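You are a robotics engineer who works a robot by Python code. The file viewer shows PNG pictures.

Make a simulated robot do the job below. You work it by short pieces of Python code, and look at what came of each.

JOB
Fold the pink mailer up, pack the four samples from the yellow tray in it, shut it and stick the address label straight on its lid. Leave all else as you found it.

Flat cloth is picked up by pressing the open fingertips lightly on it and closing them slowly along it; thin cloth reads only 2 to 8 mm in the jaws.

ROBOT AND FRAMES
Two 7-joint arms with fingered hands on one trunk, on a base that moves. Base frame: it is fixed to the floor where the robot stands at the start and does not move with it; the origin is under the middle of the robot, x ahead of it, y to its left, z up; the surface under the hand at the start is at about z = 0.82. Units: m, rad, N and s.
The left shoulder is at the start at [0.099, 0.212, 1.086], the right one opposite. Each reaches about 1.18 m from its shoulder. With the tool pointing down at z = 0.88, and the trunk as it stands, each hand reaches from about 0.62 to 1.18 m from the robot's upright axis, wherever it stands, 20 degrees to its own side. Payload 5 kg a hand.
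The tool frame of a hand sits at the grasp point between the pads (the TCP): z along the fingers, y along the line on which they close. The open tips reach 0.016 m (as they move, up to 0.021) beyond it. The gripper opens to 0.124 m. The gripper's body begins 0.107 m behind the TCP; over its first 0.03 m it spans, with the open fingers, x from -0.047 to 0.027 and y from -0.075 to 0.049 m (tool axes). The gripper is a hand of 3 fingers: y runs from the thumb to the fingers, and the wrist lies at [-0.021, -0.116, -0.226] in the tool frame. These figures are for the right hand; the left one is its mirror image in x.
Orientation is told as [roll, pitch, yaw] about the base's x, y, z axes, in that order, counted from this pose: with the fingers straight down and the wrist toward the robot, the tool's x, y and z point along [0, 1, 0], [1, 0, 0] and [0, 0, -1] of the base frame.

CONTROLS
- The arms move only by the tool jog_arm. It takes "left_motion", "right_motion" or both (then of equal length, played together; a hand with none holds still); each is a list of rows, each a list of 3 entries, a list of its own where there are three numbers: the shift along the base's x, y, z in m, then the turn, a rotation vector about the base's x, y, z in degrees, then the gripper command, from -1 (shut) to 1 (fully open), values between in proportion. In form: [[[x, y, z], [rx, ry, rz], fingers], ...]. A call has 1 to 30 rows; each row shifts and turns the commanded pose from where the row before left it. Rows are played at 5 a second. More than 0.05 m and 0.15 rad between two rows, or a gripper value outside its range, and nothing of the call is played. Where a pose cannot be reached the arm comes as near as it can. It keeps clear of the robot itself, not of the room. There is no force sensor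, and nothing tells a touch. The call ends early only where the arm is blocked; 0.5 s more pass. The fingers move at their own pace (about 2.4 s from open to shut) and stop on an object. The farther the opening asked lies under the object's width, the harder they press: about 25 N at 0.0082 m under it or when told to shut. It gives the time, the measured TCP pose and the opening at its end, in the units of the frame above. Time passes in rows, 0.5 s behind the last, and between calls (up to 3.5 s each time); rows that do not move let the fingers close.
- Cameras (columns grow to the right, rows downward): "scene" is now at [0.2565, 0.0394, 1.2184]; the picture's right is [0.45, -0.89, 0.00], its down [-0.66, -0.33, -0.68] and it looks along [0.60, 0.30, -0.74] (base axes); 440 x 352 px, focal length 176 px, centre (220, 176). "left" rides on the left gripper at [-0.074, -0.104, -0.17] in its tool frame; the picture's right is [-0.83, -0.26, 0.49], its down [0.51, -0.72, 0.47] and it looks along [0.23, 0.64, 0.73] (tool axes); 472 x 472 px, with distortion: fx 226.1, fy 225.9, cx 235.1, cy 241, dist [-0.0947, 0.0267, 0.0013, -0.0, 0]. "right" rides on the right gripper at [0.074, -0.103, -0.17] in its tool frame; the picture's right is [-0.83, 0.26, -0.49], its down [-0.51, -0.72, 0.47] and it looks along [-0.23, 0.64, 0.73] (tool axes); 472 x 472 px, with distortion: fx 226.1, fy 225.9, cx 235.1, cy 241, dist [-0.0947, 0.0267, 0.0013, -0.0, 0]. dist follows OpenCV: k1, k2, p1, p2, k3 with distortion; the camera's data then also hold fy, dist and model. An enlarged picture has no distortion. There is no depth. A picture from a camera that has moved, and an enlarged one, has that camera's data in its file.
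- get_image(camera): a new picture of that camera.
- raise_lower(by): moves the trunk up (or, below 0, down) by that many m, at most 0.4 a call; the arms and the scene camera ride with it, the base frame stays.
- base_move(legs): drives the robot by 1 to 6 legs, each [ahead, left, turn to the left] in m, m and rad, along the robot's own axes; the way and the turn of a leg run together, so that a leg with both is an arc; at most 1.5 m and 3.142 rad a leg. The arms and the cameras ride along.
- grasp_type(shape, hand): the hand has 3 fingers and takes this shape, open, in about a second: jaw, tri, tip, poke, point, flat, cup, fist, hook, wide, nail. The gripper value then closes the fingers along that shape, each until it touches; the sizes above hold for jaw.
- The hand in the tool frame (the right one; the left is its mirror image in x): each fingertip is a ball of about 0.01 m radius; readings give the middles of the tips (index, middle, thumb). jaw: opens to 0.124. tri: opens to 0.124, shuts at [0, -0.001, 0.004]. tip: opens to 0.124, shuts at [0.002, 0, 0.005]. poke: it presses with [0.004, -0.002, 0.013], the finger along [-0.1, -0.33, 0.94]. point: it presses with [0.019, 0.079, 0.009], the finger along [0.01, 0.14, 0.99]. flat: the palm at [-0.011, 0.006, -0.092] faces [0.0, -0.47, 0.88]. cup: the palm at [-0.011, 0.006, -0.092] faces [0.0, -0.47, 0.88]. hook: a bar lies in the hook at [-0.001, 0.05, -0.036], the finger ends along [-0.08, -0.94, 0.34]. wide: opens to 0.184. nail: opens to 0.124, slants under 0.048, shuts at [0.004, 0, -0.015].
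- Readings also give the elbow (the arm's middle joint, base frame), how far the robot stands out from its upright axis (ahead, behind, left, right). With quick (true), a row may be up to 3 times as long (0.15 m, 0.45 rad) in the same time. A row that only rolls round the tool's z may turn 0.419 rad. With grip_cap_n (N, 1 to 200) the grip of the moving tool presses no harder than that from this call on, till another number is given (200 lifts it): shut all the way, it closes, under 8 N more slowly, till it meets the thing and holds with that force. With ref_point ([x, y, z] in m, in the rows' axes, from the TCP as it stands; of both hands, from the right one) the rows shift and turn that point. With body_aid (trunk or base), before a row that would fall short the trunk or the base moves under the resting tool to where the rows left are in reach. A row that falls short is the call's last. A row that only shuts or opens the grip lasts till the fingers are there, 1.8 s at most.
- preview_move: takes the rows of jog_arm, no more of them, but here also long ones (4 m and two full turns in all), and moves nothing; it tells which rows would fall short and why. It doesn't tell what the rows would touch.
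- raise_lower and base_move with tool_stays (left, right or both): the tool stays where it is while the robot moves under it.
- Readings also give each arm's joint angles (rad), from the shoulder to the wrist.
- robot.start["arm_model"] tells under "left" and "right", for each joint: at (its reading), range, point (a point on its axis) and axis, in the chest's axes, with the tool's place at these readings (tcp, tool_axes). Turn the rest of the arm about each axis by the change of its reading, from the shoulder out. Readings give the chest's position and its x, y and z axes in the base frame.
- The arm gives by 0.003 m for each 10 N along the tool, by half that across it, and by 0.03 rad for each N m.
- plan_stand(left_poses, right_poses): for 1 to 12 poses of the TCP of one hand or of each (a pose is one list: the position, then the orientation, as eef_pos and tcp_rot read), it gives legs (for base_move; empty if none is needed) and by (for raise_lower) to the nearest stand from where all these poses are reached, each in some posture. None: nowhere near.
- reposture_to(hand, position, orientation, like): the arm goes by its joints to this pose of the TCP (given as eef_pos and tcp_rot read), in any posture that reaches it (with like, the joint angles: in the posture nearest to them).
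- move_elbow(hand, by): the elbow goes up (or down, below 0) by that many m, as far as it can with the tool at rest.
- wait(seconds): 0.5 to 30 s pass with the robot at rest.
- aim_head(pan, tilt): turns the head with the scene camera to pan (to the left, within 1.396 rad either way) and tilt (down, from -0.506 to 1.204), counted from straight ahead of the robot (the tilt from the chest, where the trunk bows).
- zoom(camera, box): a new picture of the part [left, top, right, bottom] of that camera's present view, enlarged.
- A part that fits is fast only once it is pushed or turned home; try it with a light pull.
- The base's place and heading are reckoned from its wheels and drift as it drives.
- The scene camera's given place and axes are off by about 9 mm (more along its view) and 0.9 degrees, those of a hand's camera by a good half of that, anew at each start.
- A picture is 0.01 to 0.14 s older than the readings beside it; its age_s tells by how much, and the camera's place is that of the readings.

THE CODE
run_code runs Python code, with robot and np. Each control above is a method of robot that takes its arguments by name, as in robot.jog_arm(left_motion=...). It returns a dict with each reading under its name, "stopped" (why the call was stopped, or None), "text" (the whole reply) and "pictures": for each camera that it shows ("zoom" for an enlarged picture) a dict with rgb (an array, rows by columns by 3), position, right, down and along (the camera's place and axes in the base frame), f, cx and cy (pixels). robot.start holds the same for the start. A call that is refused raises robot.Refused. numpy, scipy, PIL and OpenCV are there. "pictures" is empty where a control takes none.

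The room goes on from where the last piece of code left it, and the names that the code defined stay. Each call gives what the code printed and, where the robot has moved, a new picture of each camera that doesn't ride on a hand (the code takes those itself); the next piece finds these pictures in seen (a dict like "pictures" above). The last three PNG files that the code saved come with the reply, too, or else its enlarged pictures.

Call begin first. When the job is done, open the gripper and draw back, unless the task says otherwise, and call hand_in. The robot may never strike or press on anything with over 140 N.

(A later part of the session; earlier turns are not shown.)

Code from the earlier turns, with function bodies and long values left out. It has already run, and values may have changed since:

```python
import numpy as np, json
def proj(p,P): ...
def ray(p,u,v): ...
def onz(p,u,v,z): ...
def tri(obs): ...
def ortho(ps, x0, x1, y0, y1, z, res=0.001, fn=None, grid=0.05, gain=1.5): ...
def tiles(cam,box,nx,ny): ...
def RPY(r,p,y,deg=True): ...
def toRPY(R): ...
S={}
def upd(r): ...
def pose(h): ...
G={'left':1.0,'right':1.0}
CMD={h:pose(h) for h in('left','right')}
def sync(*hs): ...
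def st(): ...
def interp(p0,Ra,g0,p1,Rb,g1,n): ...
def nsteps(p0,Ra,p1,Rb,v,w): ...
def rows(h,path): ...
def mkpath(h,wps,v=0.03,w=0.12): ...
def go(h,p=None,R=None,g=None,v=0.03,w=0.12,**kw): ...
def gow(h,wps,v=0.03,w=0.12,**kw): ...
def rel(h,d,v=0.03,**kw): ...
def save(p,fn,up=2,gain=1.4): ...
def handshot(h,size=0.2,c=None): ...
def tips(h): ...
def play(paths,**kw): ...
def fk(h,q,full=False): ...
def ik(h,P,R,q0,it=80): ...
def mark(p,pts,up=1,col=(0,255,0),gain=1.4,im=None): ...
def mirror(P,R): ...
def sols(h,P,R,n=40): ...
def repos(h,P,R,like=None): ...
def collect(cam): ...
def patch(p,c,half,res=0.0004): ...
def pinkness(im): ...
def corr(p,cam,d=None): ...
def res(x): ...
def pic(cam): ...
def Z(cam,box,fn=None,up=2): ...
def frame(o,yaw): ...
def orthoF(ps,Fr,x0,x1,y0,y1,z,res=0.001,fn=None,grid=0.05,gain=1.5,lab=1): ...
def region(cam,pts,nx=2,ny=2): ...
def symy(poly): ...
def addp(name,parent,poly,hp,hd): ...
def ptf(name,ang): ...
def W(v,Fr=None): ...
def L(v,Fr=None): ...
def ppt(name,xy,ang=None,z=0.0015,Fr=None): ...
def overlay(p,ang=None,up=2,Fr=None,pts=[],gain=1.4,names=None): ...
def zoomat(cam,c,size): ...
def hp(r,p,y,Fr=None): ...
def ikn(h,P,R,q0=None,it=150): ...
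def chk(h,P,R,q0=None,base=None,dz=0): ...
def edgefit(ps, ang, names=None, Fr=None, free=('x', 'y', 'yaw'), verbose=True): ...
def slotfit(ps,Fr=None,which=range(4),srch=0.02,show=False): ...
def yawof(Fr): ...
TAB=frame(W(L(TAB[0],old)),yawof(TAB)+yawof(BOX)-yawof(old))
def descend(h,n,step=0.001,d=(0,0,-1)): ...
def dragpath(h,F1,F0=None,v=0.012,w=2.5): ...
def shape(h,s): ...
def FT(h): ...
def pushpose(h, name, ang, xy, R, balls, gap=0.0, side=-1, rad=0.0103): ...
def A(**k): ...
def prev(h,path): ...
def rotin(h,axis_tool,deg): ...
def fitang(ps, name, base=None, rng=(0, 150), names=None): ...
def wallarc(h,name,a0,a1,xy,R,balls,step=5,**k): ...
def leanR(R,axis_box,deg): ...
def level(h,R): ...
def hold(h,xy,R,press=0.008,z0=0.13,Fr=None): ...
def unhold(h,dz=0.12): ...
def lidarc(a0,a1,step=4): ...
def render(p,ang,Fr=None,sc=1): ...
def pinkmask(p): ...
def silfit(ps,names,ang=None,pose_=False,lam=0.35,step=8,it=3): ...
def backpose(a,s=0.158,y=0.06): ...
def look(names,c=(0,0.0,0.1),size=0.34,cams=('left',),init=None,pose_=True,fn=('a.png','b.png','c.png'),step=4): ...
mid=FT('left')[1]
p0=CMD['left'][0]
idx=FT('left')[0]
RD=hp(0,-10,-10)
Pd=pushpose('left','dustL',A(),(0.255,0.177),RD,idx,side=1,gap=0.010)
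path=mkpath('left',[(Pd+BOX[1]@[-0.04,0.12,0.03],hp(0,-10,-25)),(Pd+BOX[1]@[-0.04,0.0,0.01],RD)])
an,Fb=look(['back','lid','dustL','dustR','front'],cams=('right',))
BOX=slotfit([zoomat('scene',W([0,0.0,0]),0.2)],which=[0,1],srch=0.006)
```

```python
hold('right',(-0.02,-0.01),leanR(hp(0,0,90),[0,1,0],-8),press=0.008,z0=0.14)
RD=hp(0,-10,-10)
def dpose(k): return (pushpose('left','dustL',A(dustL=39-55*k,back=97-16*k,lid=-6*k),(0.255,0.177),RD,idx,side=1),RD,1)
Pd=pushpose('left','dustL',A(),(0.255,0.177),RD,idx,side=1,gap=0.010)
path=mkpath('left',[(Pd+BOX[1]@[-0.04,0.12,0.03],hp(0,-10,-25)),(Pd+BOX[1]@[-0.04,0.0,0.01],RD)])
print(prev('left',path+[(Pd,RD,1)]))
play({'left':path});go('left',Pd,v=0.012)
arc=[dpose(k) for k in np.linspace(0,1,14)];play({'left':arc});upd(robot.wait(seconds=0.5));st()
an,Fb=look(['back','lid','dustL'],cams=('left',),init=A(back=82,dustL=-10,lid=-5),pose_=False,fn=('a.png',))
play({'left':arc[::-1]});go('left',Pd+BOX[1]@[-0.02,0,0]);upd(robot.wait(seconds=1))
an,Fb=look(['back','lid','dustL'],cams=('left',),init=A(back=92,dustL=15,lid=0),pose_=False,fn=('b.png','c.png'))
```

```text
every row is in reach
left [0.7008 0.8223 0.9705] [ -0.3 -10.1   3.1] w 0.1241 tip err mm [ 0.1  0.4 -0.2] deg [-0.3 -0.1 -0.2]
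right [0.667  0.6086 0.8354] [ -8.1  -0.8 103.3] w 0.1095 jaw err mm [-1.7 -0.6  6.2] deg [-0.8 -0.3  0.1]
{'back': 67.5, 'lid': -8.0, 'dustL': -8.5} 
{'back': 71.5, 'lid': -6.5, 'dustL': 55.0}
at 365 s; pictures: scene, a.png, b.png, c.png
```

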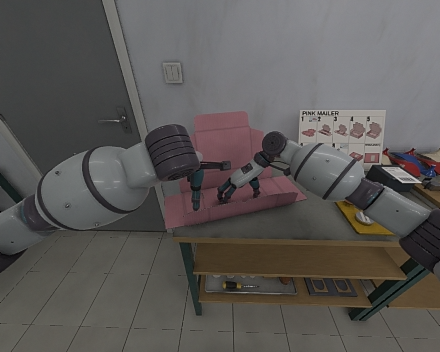

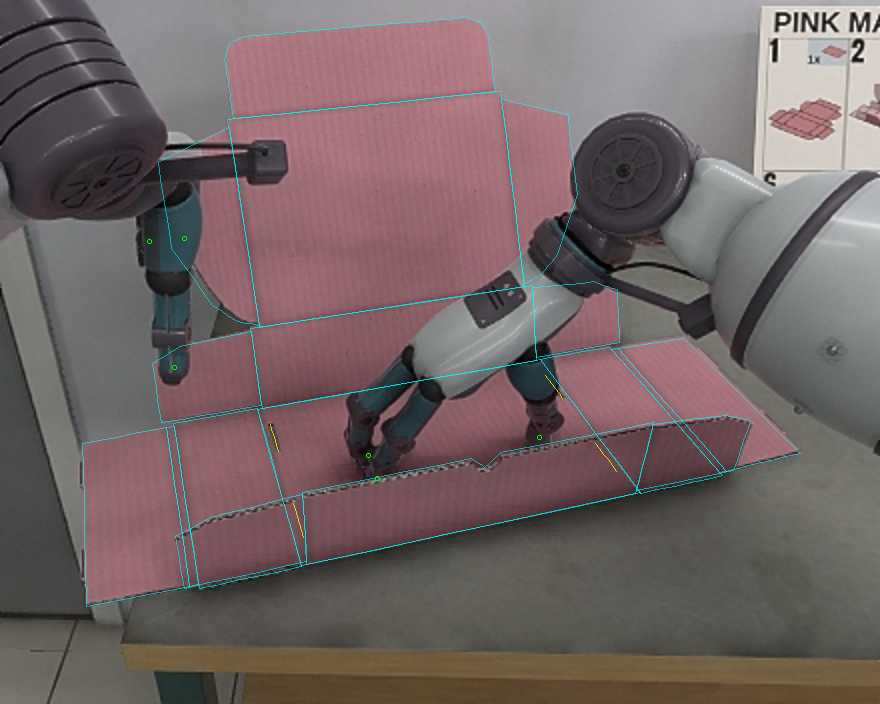

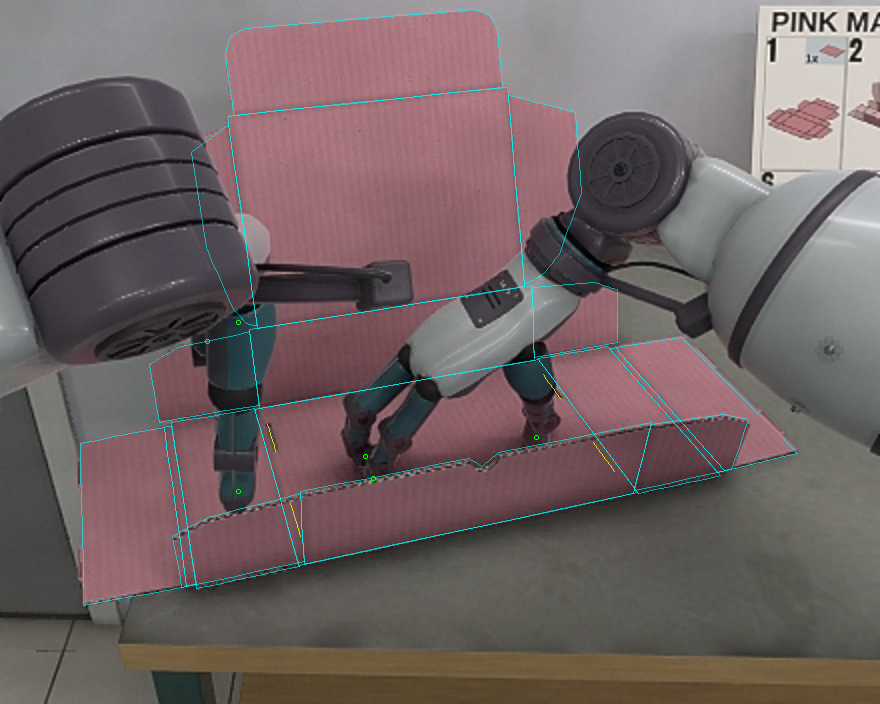

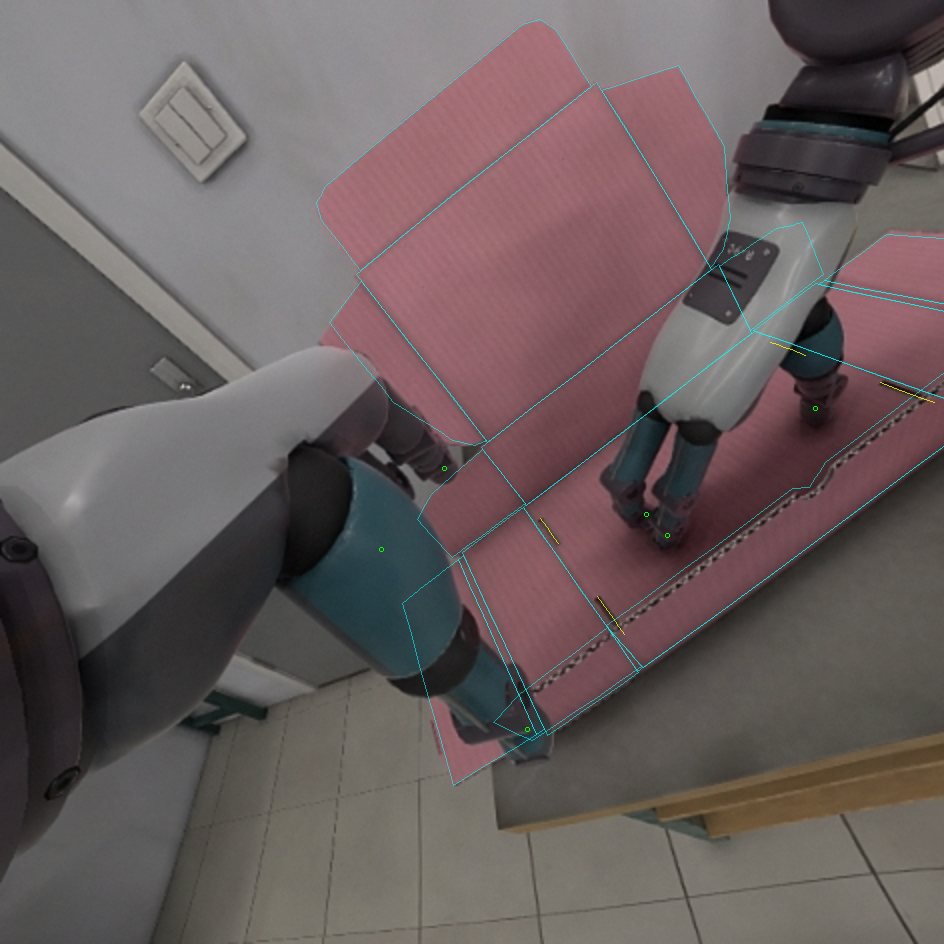

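```python
go('left',W([-0.02,0.36,0.2]),hp(0,0,-60));upd(robot.wait(seconds=0.5))
an,Fb=look(['back','lid','dustL','front'],cams=('left',),init=A(back=72,dustL=30,lid=-6),pose_=True)
```

```text
{'back': 68.0, 'lid': -2.8, 'dustL': 33.0, 'front': 88.0} (array([0.6861, 0.6226, 0.8205]), np.float64(13.25))
at 370 s; pictures: scene, a.png, b.png
```

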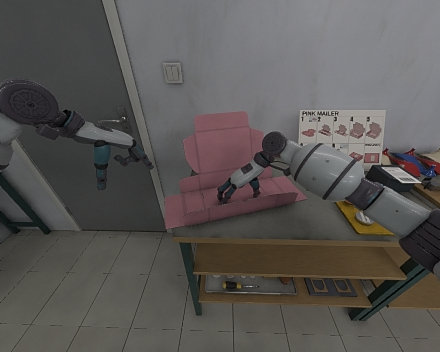

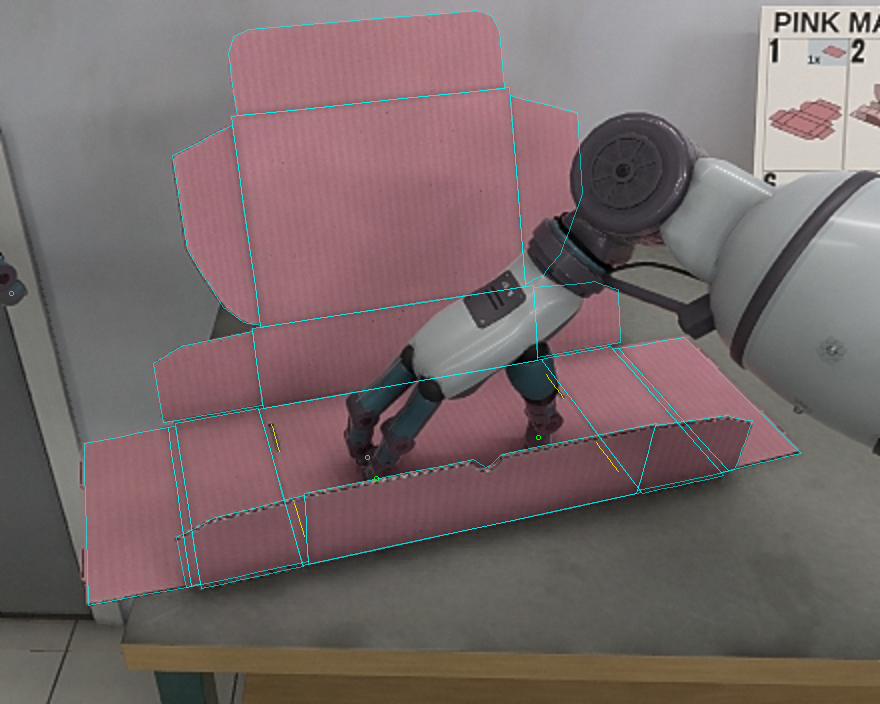

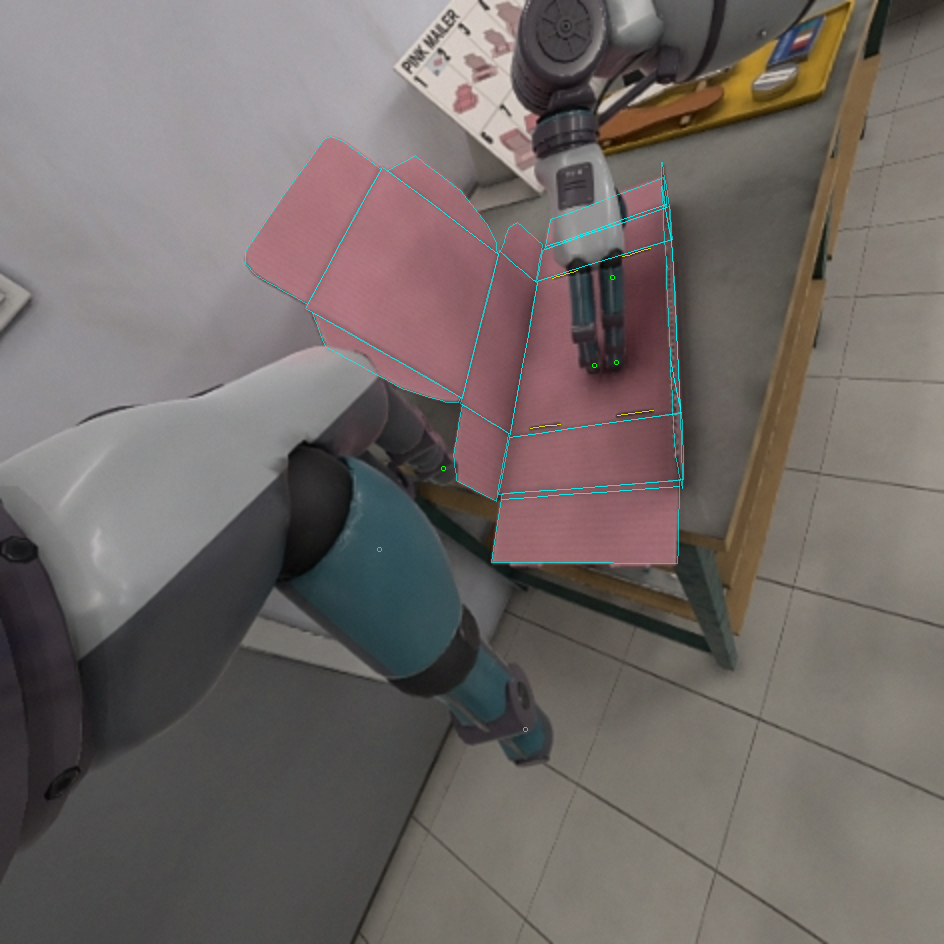

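```python
ANG=an;BOX=Fb;ANG['lid']=-3
go('left',W([0.08,0.42,0.17]),hp(0,0,-90));shape('left','flat');upd(robot.wait(seconds=1.5));bl=FT('left')[:2];print(FT('left'))
RL=hp(0,0,-112)
def backpose(a,s=0.15,y=0.085,gap=0): return (pushpose('left','back',A(back=a),(s,y),RL,bl,gap=gap),RL,1)
b0=backpose(55,s=0.155)
path=mkpath('left',[(b0[0]+BOX[1]@[0.02,0.16,0.04],RL),(b0[0]+BOX[1]@[0.01,0.08,0.0],RL)]);print(prev('left',path+[b0]),[L(b0[0]+RL@t) for t in FT('left')])
```

```text
[[-0.0172  0.1184 -0.0308]
 [ 0.0149  0.1311 -0.024 ]
 [-0.052   0.069  -0.0582]]
every row is in reach [array([0.1353, 0.0969, 0.0427]), array([0.1603, 0.0731, 0.0359]), array([0.1215, 0.1557, 0.0701])]
at 376 s; pictures: scene
```

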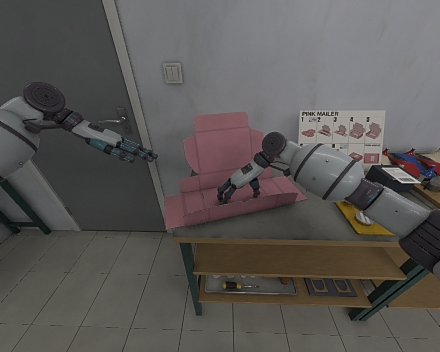

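```python
RL=hp(0,0,-120)
b0=backpose(48,s=0.155,y=0.08)
path=mkpath('left',[(b0[0]+BOX[1]@[0.02,0.15,0.03],RL),(b0[0]+BOX[1]@[0.01,0.07,0.0],RL)]);t=prev('left',path+[b0]);print(t,[L(b0[0]+RL@t) for t in FT('left')])
if t.startswith('every'):
    play({'left':path});gow('left',[b0],v=0.012)
    arc=[backpose(a,y=0.07) for a in np.linspace(55,97,11)];play({'left':arc});upd(robot.wait(seconds=0.5));st()
    an,Fb=look(['back','lid','dustL'],init=A(back=92),pose_=False,fn=('a.png',))
    play({'left':arc[::-1][:8]});upd(robot.wait(seconds=1))
    an,Fb=look(['back','lid','dustL'],init=A(back=85),pose_=False,fn=('b.png','c.png'))
```

```text
left hand would fall short: row 8, 9, 10, 11, 12, 13 (row 8: the arm is stretched; short by 0.006 m and 0.017 rad; the last pose is in reach with the trunk moved by -0.05 m; with body_aid the robot looks for a place from which the rows are in reach)
left fingertips at the last pose, as now bent (base frame): [[0.8, 0.745, 0.858], [0.828, 0.725, 0.852], [0.781, 0.803, 0.886]] [array([0.1398, 0.0935, 0.037 ]), array([0.1613, 0.0665, 0.0302]), array([0.1344, 0.1537, 0.0644])]
at 378 s; pictures: scene
```

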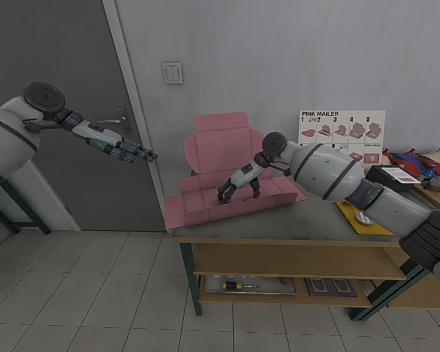

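```python
def stand(dx,dy=0,dth=0,stay='both'):
    r=upd(robot.base_move(legs=[[dx,dy,dth]],**({'tool_stays':stay} if stay else {})));sync()
    print(S['robot x, y, heading'],r['stopped']);return r
unhold('right',0.03);Rh=CMD['right'][1]
stand(0.06)
an,BOX=look(['back'],cams=('left',),fn=())
hold('right',(-0.02,0.01),leanR(hp(0,0,90),[0,1,0],-8),press=0.009,z0=0.04)
b0=backpose(48,s=0.155,y=0.08)
path=mkpath('left',[(b0[0]+BOX[1]@[0.02,0.15,0.03],RL),(b0[0]+BOX[1]@[0.01,0.07,0.0],RL)]);t=prev('left',path+[b0]);print(t)
if t.startswith('every'):
    play({'left':path});gow('left',[b0],v=0.012)
    arc=[backpose(a,y=0.07) for a in np.linspace(55,97,11)];play({'left':arc});upd(robot.wait(seconds=0.5));st()
    an,Fb=look(['back','lid','dustL'],init=A(back=92),pose_=False,fn=('a.png',))
    play({'left':arc[::-1][:8]});upd(robot.wait(seconds=1))
    an,Fb=look(['back','lid','dustL'],init=A(back=85),pose_=False,fn=('b.png','c.png'))
```

```text
[-0.0543, 0.7134, -0.043] None
{'back': 68.0} (array([0.6864, 0.6236, 0.8205]), np.float64(13.25))
every row is in reach
left [0.811  0.834  0.8562] [   0.1   -0.1 -106.6] w 0.0001 flat err mm [-0.3 -1.4  1.3] deg [-0.1 -0.1  0.2]
right [0.6635 0.6295 0.836 ] [ -8.3  -1.  103.2] w 0.1116 jaw err mm [-1.1  0.7  7.3] deg [-0.8 -0.5 -0.1]
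{'back': 75.0, 'lid': 28.0, 'dustL': 36.0} 
{'back': 62.5, 'lid': 14.5, 'dustL': -11.5}
at 403 s; pictures: scene, a.png, b.png, c.png
```

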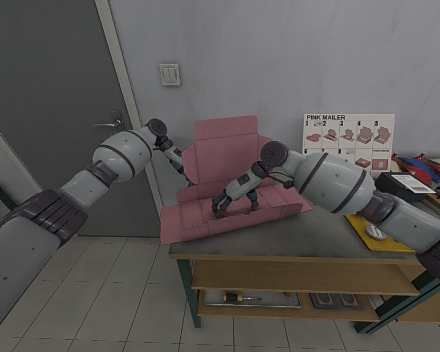

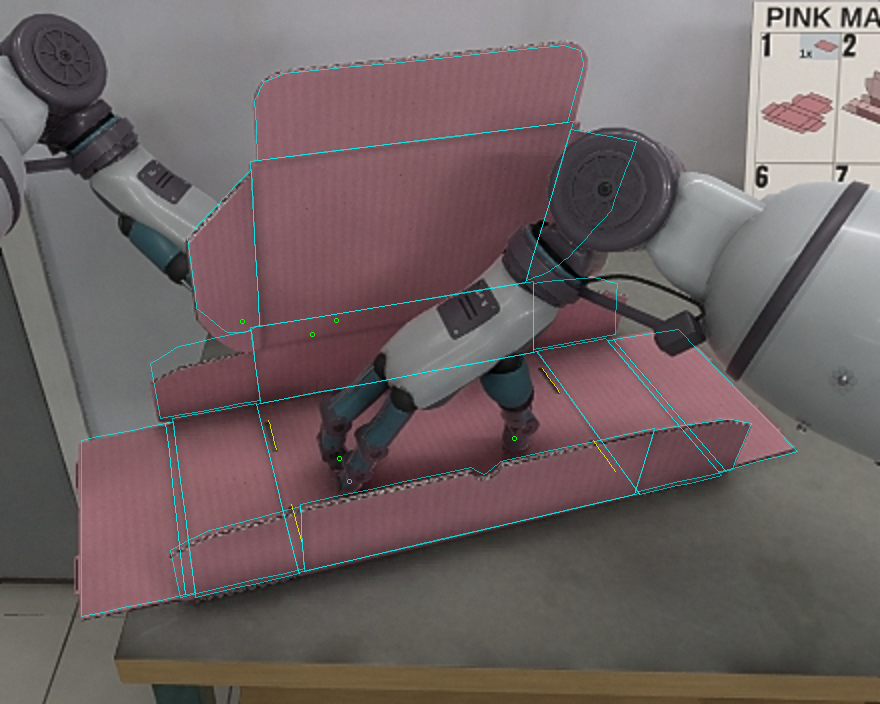

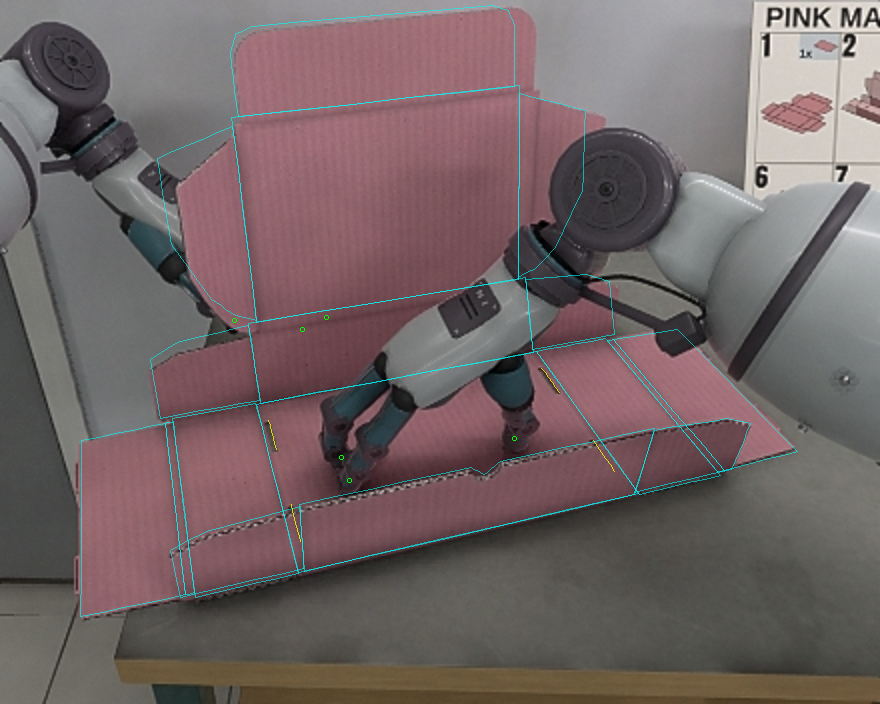

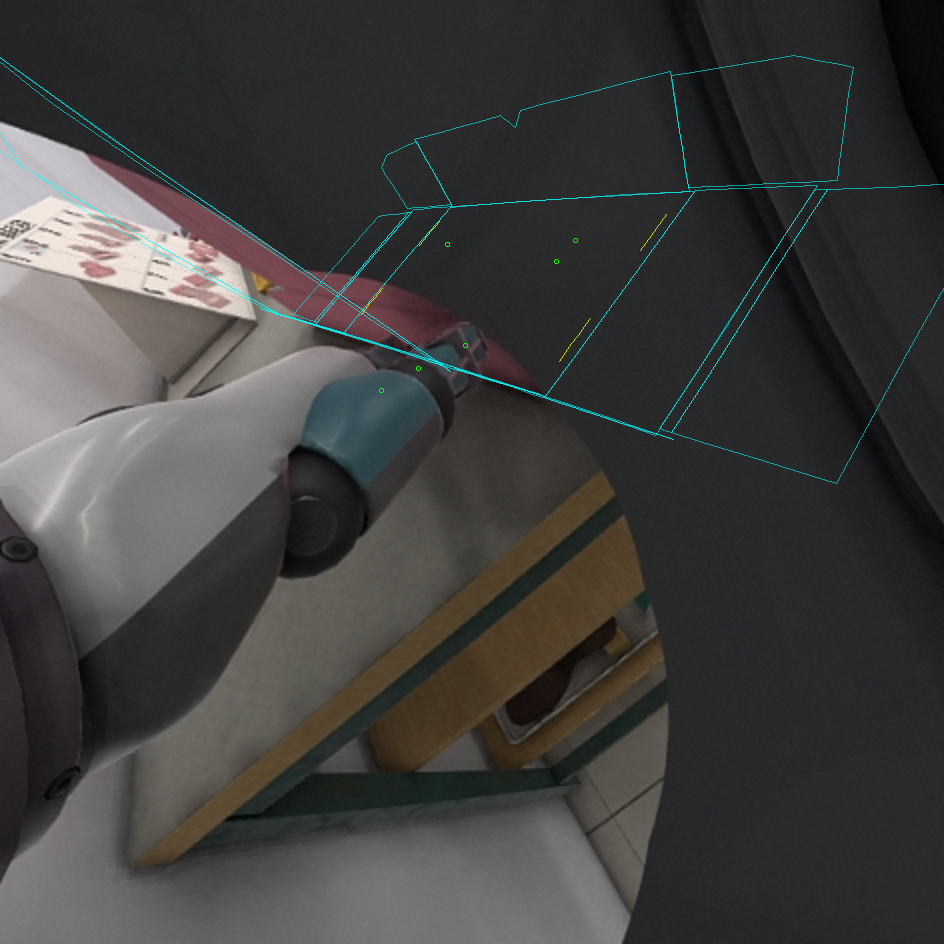

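```python
an,Fb=look(['back','lid','dustL'],cams=(),init=A(back=80,lid=0,dustL=35),pose_=False,step=2)
print([L(t) for t in tips('left')])
```

```text
{'back': 84.5, 'lid': -2.8, 'dustL': 34.0} 
[array([0.1247, 0.0852, 0.05  ]), array([0.1445, 0.0584, 0.044 ]), array([0.1183, 0.145 , 0.0773])]
at 405 s; pictures: a.png
```

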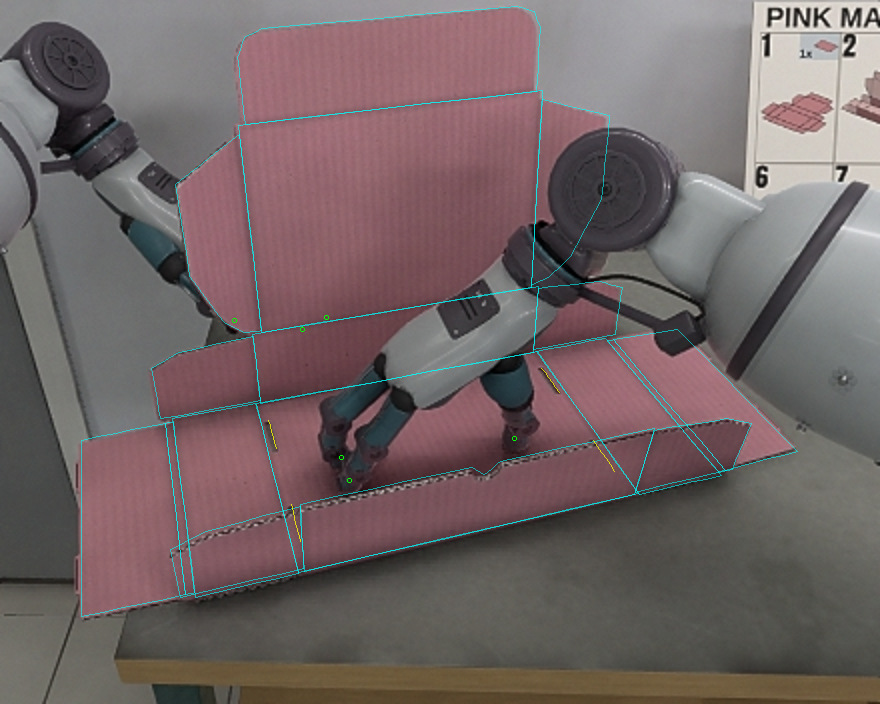

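```python
ANG=an
arc=[backpose(a,y=0.07) for a in np.linspace(72,104,9)];play({'left':arc});upd(robot.wait(seconds=0.5))
an,Fb=look(['back','lid'],cams=(),init=A(back=102),pose_=False,fn=('a.png',),step=2)
play({'left':arc[::-1]});upd(robot.wait(seconds=1))
an,Fb=look(['back','lid','dustL'],cams=(),init=A(back=88),pose_=False,fn=('b.png',),step=2);ANG=an
gow('left',[(CMD['left'][0]+BOX[1]@[0.02,0.17,0.03],None),(W([0.05,0.42,0.2]),hp(0,0,-80))])
shape('left','jaw')
```

```text
{'back': 103.0, 'lid': -1.8} 
{'back': 83.0, 'lid': -3.2, 'dustL': 35.5}
at 420 s; pictures: scene, a.png, b.png
```

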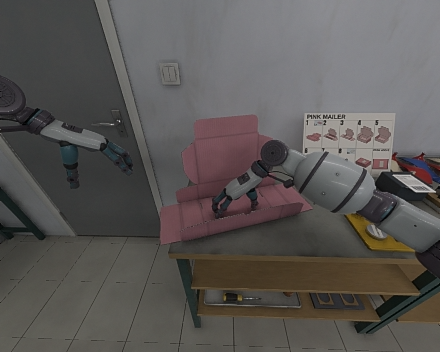

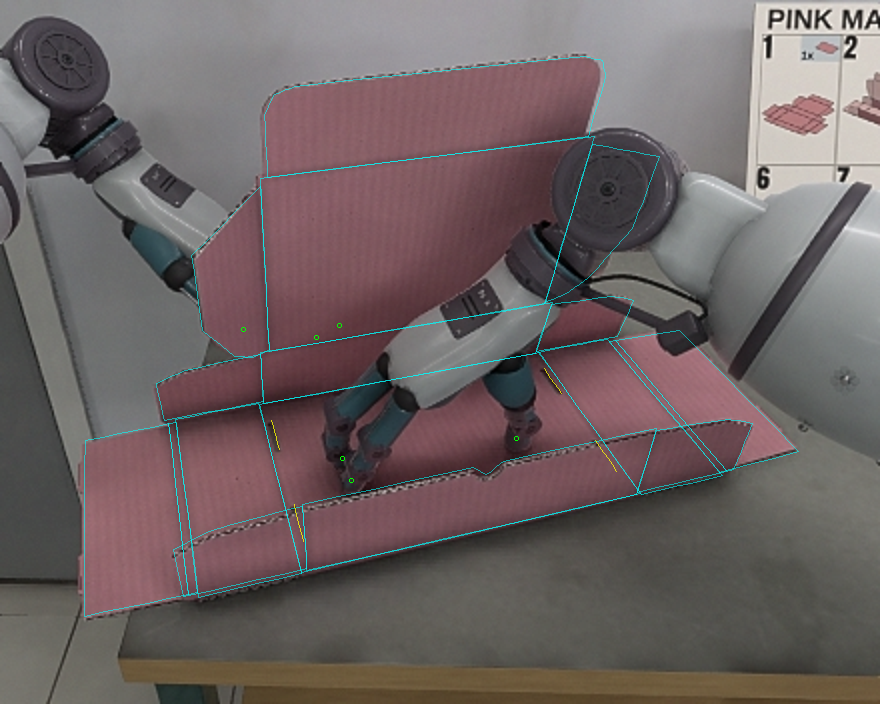

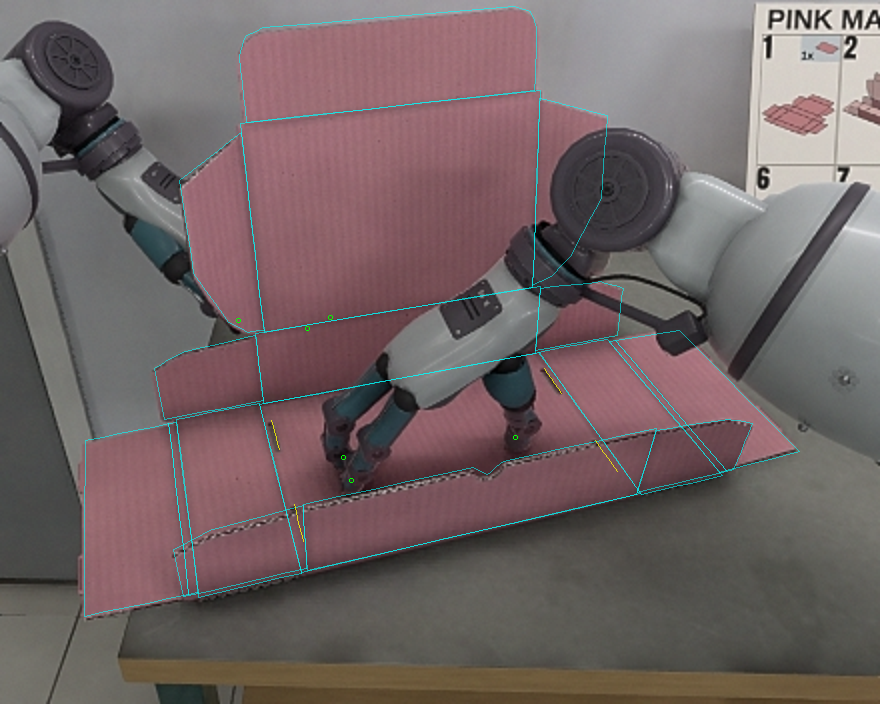

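```python
unhold('right',0.13);go('right',W([-0.08,-0.08,0.16]),hp(0,0,45))
stand(-0.12,0.06)
upd(robot.aim_head(pan=-0.1,tilt=0.6))
an,BOX=look(['back','front'],cams=('right',),fn=('a.png',));ANG=an
B2=frame(W([0.10,-0.175,0],TAB),yawof(TAB)-15)
Rg=hp(0,0,0);Pg=W([-0.093,-0.035,0.052])
path=mkpath('right',[(Pg+[0,0,0.1],Rg,-0.1),(Pg,Rg)])
print(prev('right',path+[(W(L(Pg),B2),hp(0,0,0,B2),-1)]))
```

```text
[-0.1685, 0.7853, -0.041] None
{'back': 85.5, 'front': 68.5} (array([0.6859, 0.6256, 0.8205]), np.float64(13.85))
every row is in reach
at 433 s; pictures: scene, a.png
```

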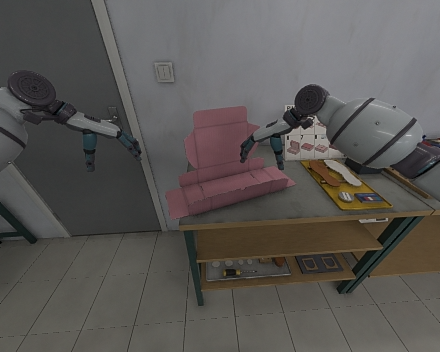

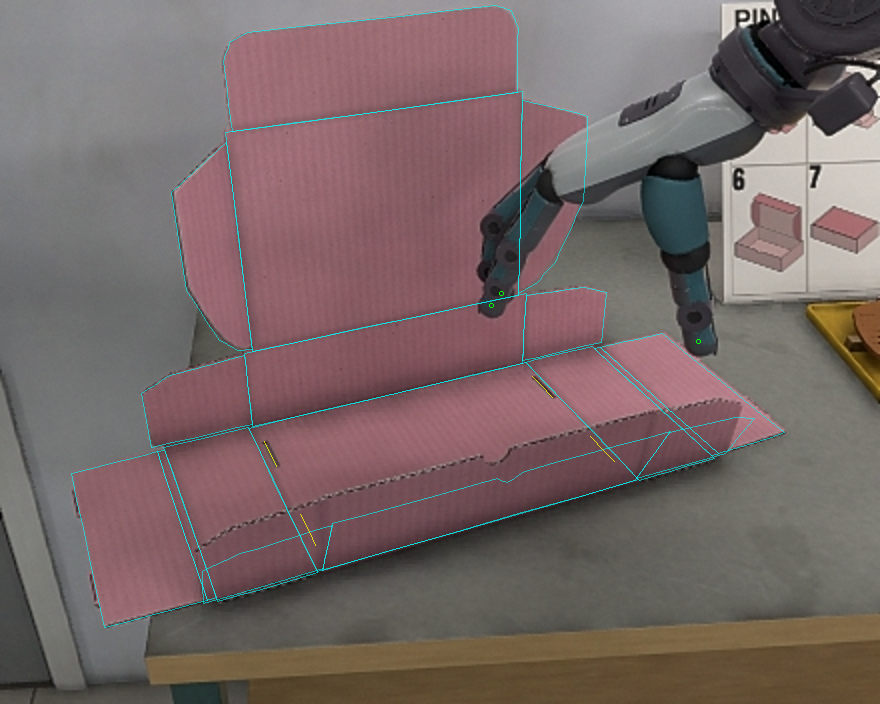

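```python
ANG['front']=88;ANG['back']=84.5
def grip(h,g,wait=1.0,**kw):
    r=go(h,g=g,**kw)
    if wait: upd(robot.wait(seconds=wait))
    return r
gow('right',[(Pg+[0,0,0.1],Rg,-0.1)]);upd(robot.wait(seconds=1));go('right',Pg,v=0.02);st()
grip('right',-1,1.0,grip_cap_n=15);st();print([L(t) for t in tips('right')])
play({'right':dragpath('right',B2)});upd(robot.wait(seconds=0.5));st()
BOX=B2
grip('right',-0.2,1.0);rel('right',[0,0,0.1]);go('right',W([-0.08,-0.27,0.17]),hp(0,0,70))
an,BOX=look(['back','lid'],cams=('right','left'));ANG=an;print(L(BOX[0],TAB))
```

```text
left [0.6378 1.0461 1.0208] [ -0.2   0.  -66.8] w 0.117 jaw err mm [ 0.2  0.  -0.4] deg [-0.   0.1 -0. ]
right [0.6046 0.569  0.872 ] [ 0.2  0.1 13.6] w 0.0562 jaw err mm [ 0.6 -0.4 -0.5] deg [ 0.2  0.1 -0.3]
left [0.6378 1.0463 1.0208] [ -0.2   0.  -66.8] w 0.117 jaw err mm [ 0.2  0.2 -0.4] deg [-0.   0.1 -0. ]
right [0.6047 0.569  0.8719] [ 0.2 -0.1 13.6] w 0.0 jaw err mm [ 0.7 -0.4 -0.6] deg [ 0.2 -0.  -0.2]
[array([-0.0877, -0.0273,  0.0478]), array([-0.0874, -0.0505,  0.046 ]), array([-0.105 , -0.0355,  0.0479])]
left [0.6377 1.0463 1.0208] [ -0.2   0.  -66.8] w 0.117 jaw err mm [ 0.1  0.2 -0.4] deg [-0.   0.1 -0. ]
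right [0.4938 0.6673 0.8722] [  0.1  -0.2 -18.4] w 0.0 jaw err mm [ 0.  -1.5 -0.3] deg [ 0.1 -0.2  0.2]
{'back': 81.5, 'lid': -4.2} (array([0.5918, 0.6716, 0.8205]), np.float64(-18.67))
[ 0.0988 -0.1757  0.    ]
at 456 s; pictures: scene, a.png, b.png, c.png
```

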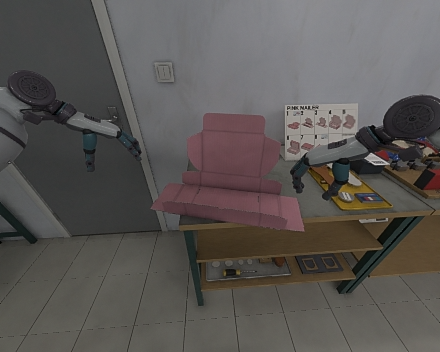

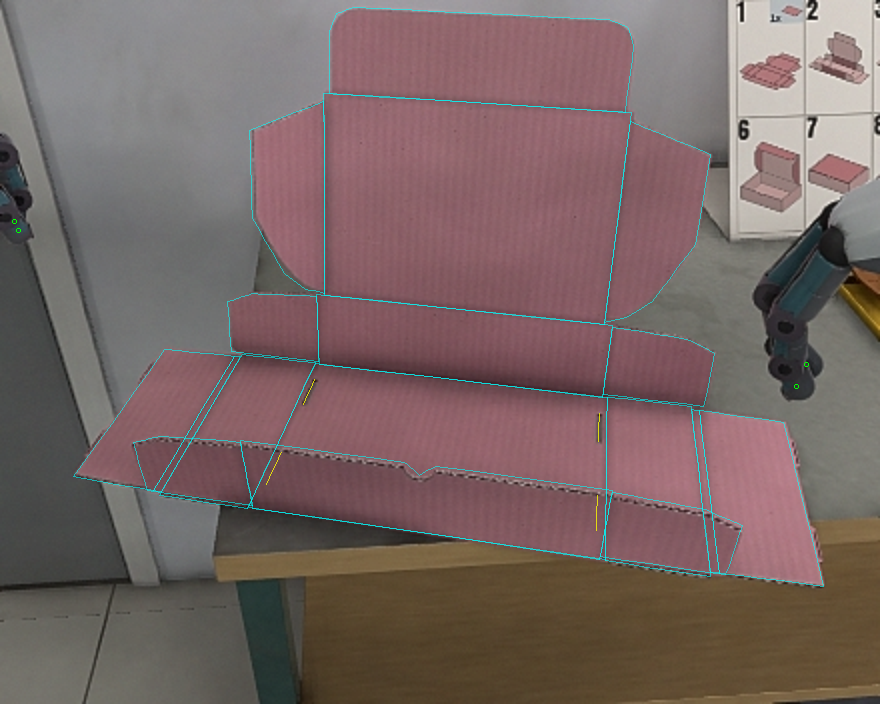

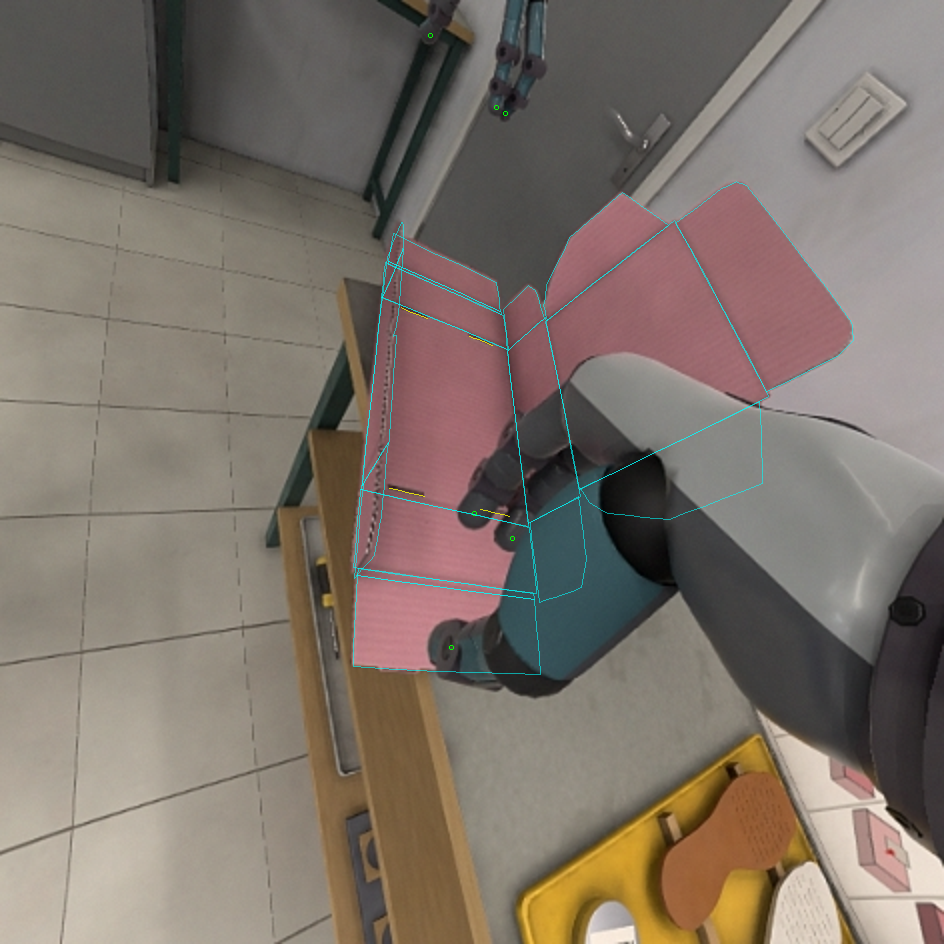

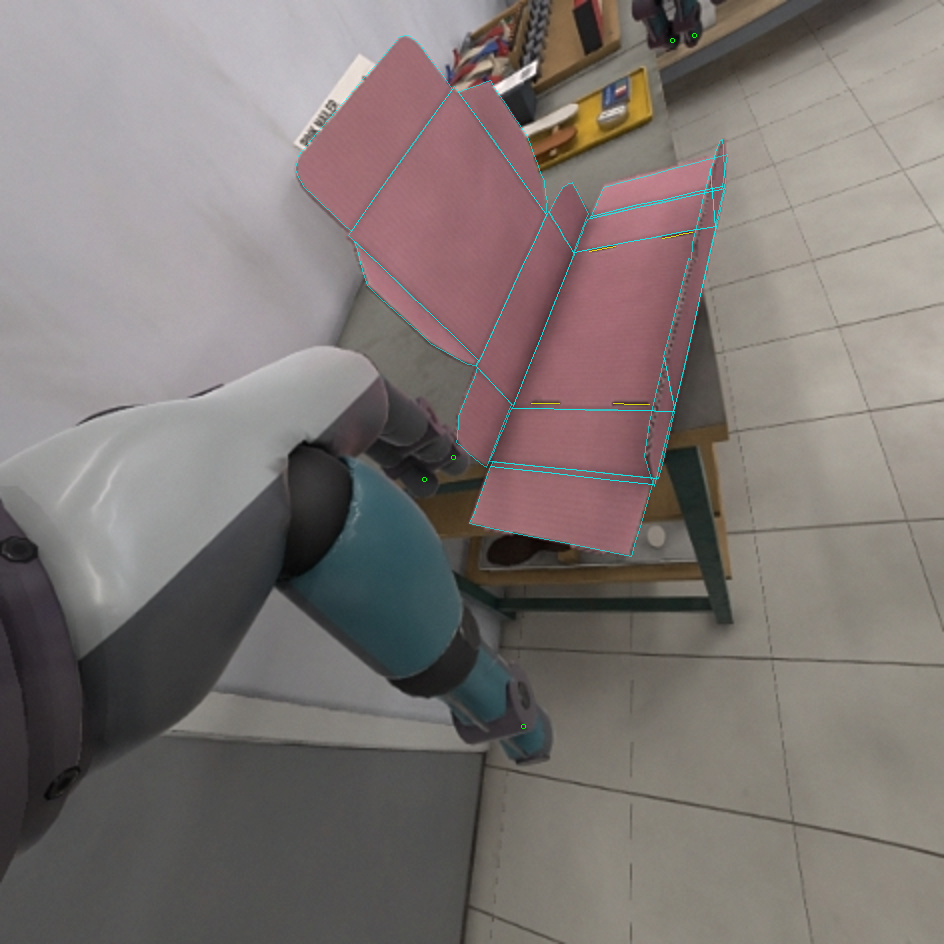

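```python
ANG['front']=85
shape('right','flat');grip('right',1,1.0,grip_cap_n=200);br=FT('right')[:2];print(FT('right'))
RHl=hp(0,0,-82)
print(prev('left',mkpath('left',[(W([0.0,0.03,0.14]),RHl),(W([0.0,0.03,0.01]),RHl)])))
RE=hp(0,0,80)
def earpose(h,name,a,R,balls,gap=0,lever=0.066,ht=0.042,**k):
    sx=-1 if name[0]=='f' else 1;sy=1 if name[-1]=='L' else -1
    an=A(**{name:a});an.update(k)
    return (pushpose(h,name,an,(sx*(0.092+ht),sy*(0.1325+lever)),R,balls,gap=gap),R,G[h])
arc=[earpose('right','feR',a,RE,br[1]) for a in np.linspace(0,112,15)]
e0=earpose('right','feR',0,RE,br[1],gap=0.015)
path=mkpath('right',[(e0[0]+[0,0,0.1],RE),e0])
print(prev('right',path+arc))
for k in(0,7,14): print([L(arc[k][0]+RE@t) for t in FT('right')])
```

```text
[[ 0.0158  0.1179 -0.0308]
 [-0.0148  0.1317 -0.0237]
 [ 0.0503  0.069  -0.0588]]
every row is in reach
every row is in reach
[array([-0.1399, -0.2068,  0.0494]), array([-0.1074, -0.1985,  0.0423]), array([-0.1824, -0.2489,  0.0774])]
[array([-0.0803, -0.1875,  0.0546]), array([-0.0477, -0.1792,  0.0475]), array([-0.1227, -0.2296,  0.0826])]
[array([-0.0628, -0.127 ,  0.0562]), array([-0.0303, -0.1187,  0.0491]), array([-0.1053, -0.1692,  0.0842])]
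at 461 s; pictures: scene
```

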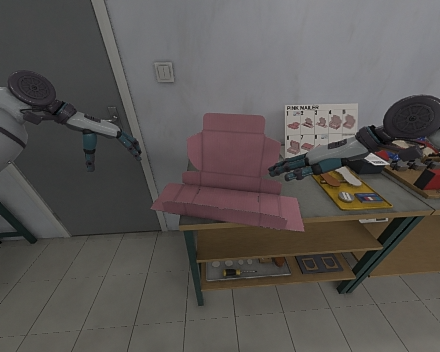

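```python
hold('left',(0.0,0.035),RHl,press=0.008,z0=0.14);st()
RE=hp(0,0,88)
arc=[earpose('right','feR',a,RE,br,lever=0.068-0.012*min(1,a/90)) for a in np.linspace(0,112,15)]
e0=earpose('right','feR',0,RE,br,gap=0.015,lever=0.068)
gow('right',[(e0[0]+[0,0,0.1],RE),e0]);gow('right',[arc[0]],v=0.008);play({'right':arc[1:]});upd(robot.wait(seconds=0.5));st()
def view(c=(0,-0.1,0.04),size=0.2,cams=('left',),ang=None,fn=('a.png','b.png','c.png'),hs=None):
    vs=[zoomat('scene',W(c),size)]+[pic(k) if hs is None else zoomat(k,W(c),hs) for k in cams]
    for v,f in zip(vs,fn): overlay(v,ang,pts=tips('left')+tips('right')).save(f)
    return vs
view(ang=A(feR=112),fn=('a.png',))
gow('right',[(CMD['right'][0]+BOX[1]@[0,-0.07,0.0],None)],v=0.012);upd(robot.wait(seconds=1))
vs=view(ang=A(feR=85),fn=('b.png','c.png'))
print(fitang(vs,'feR',rng=(40,120)))
```

```text
left [0.6034 0.7061 0.8368] [   0.5   -1.8 -100.6] w 0.1166 jaw err mm [0.4 1.4 7.4] deg [-0.3 -0.4  0.1]
right [0.4314 0.4423 0.99  ] [-0.1  0.2 51.3] w 0.1189 flat err mm [ 0.5  0.3 -0.5] deg [-0.2  0.1 -0.1]
left [0.6037 0.7053 0.8367] [   0.4   -1.7 -100.4] w 0.1125 jaw err mm [0.7 0.6 7.3] deg [-0.3 -0.4  0.2]
right [0.4704 0.45   0.8429] [ 0.1  0.1 69.3] w 0.0003 flat err mm [-1.2 -1.   1.4] deg [-0.1  0.1 -0.1]
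[(65.1, 79.0), (64.9, 80.0), (63.6, 78.0), (59.9, 81.0)]
at 482 s; pictures: scene, a.png, b.png, c.png
```

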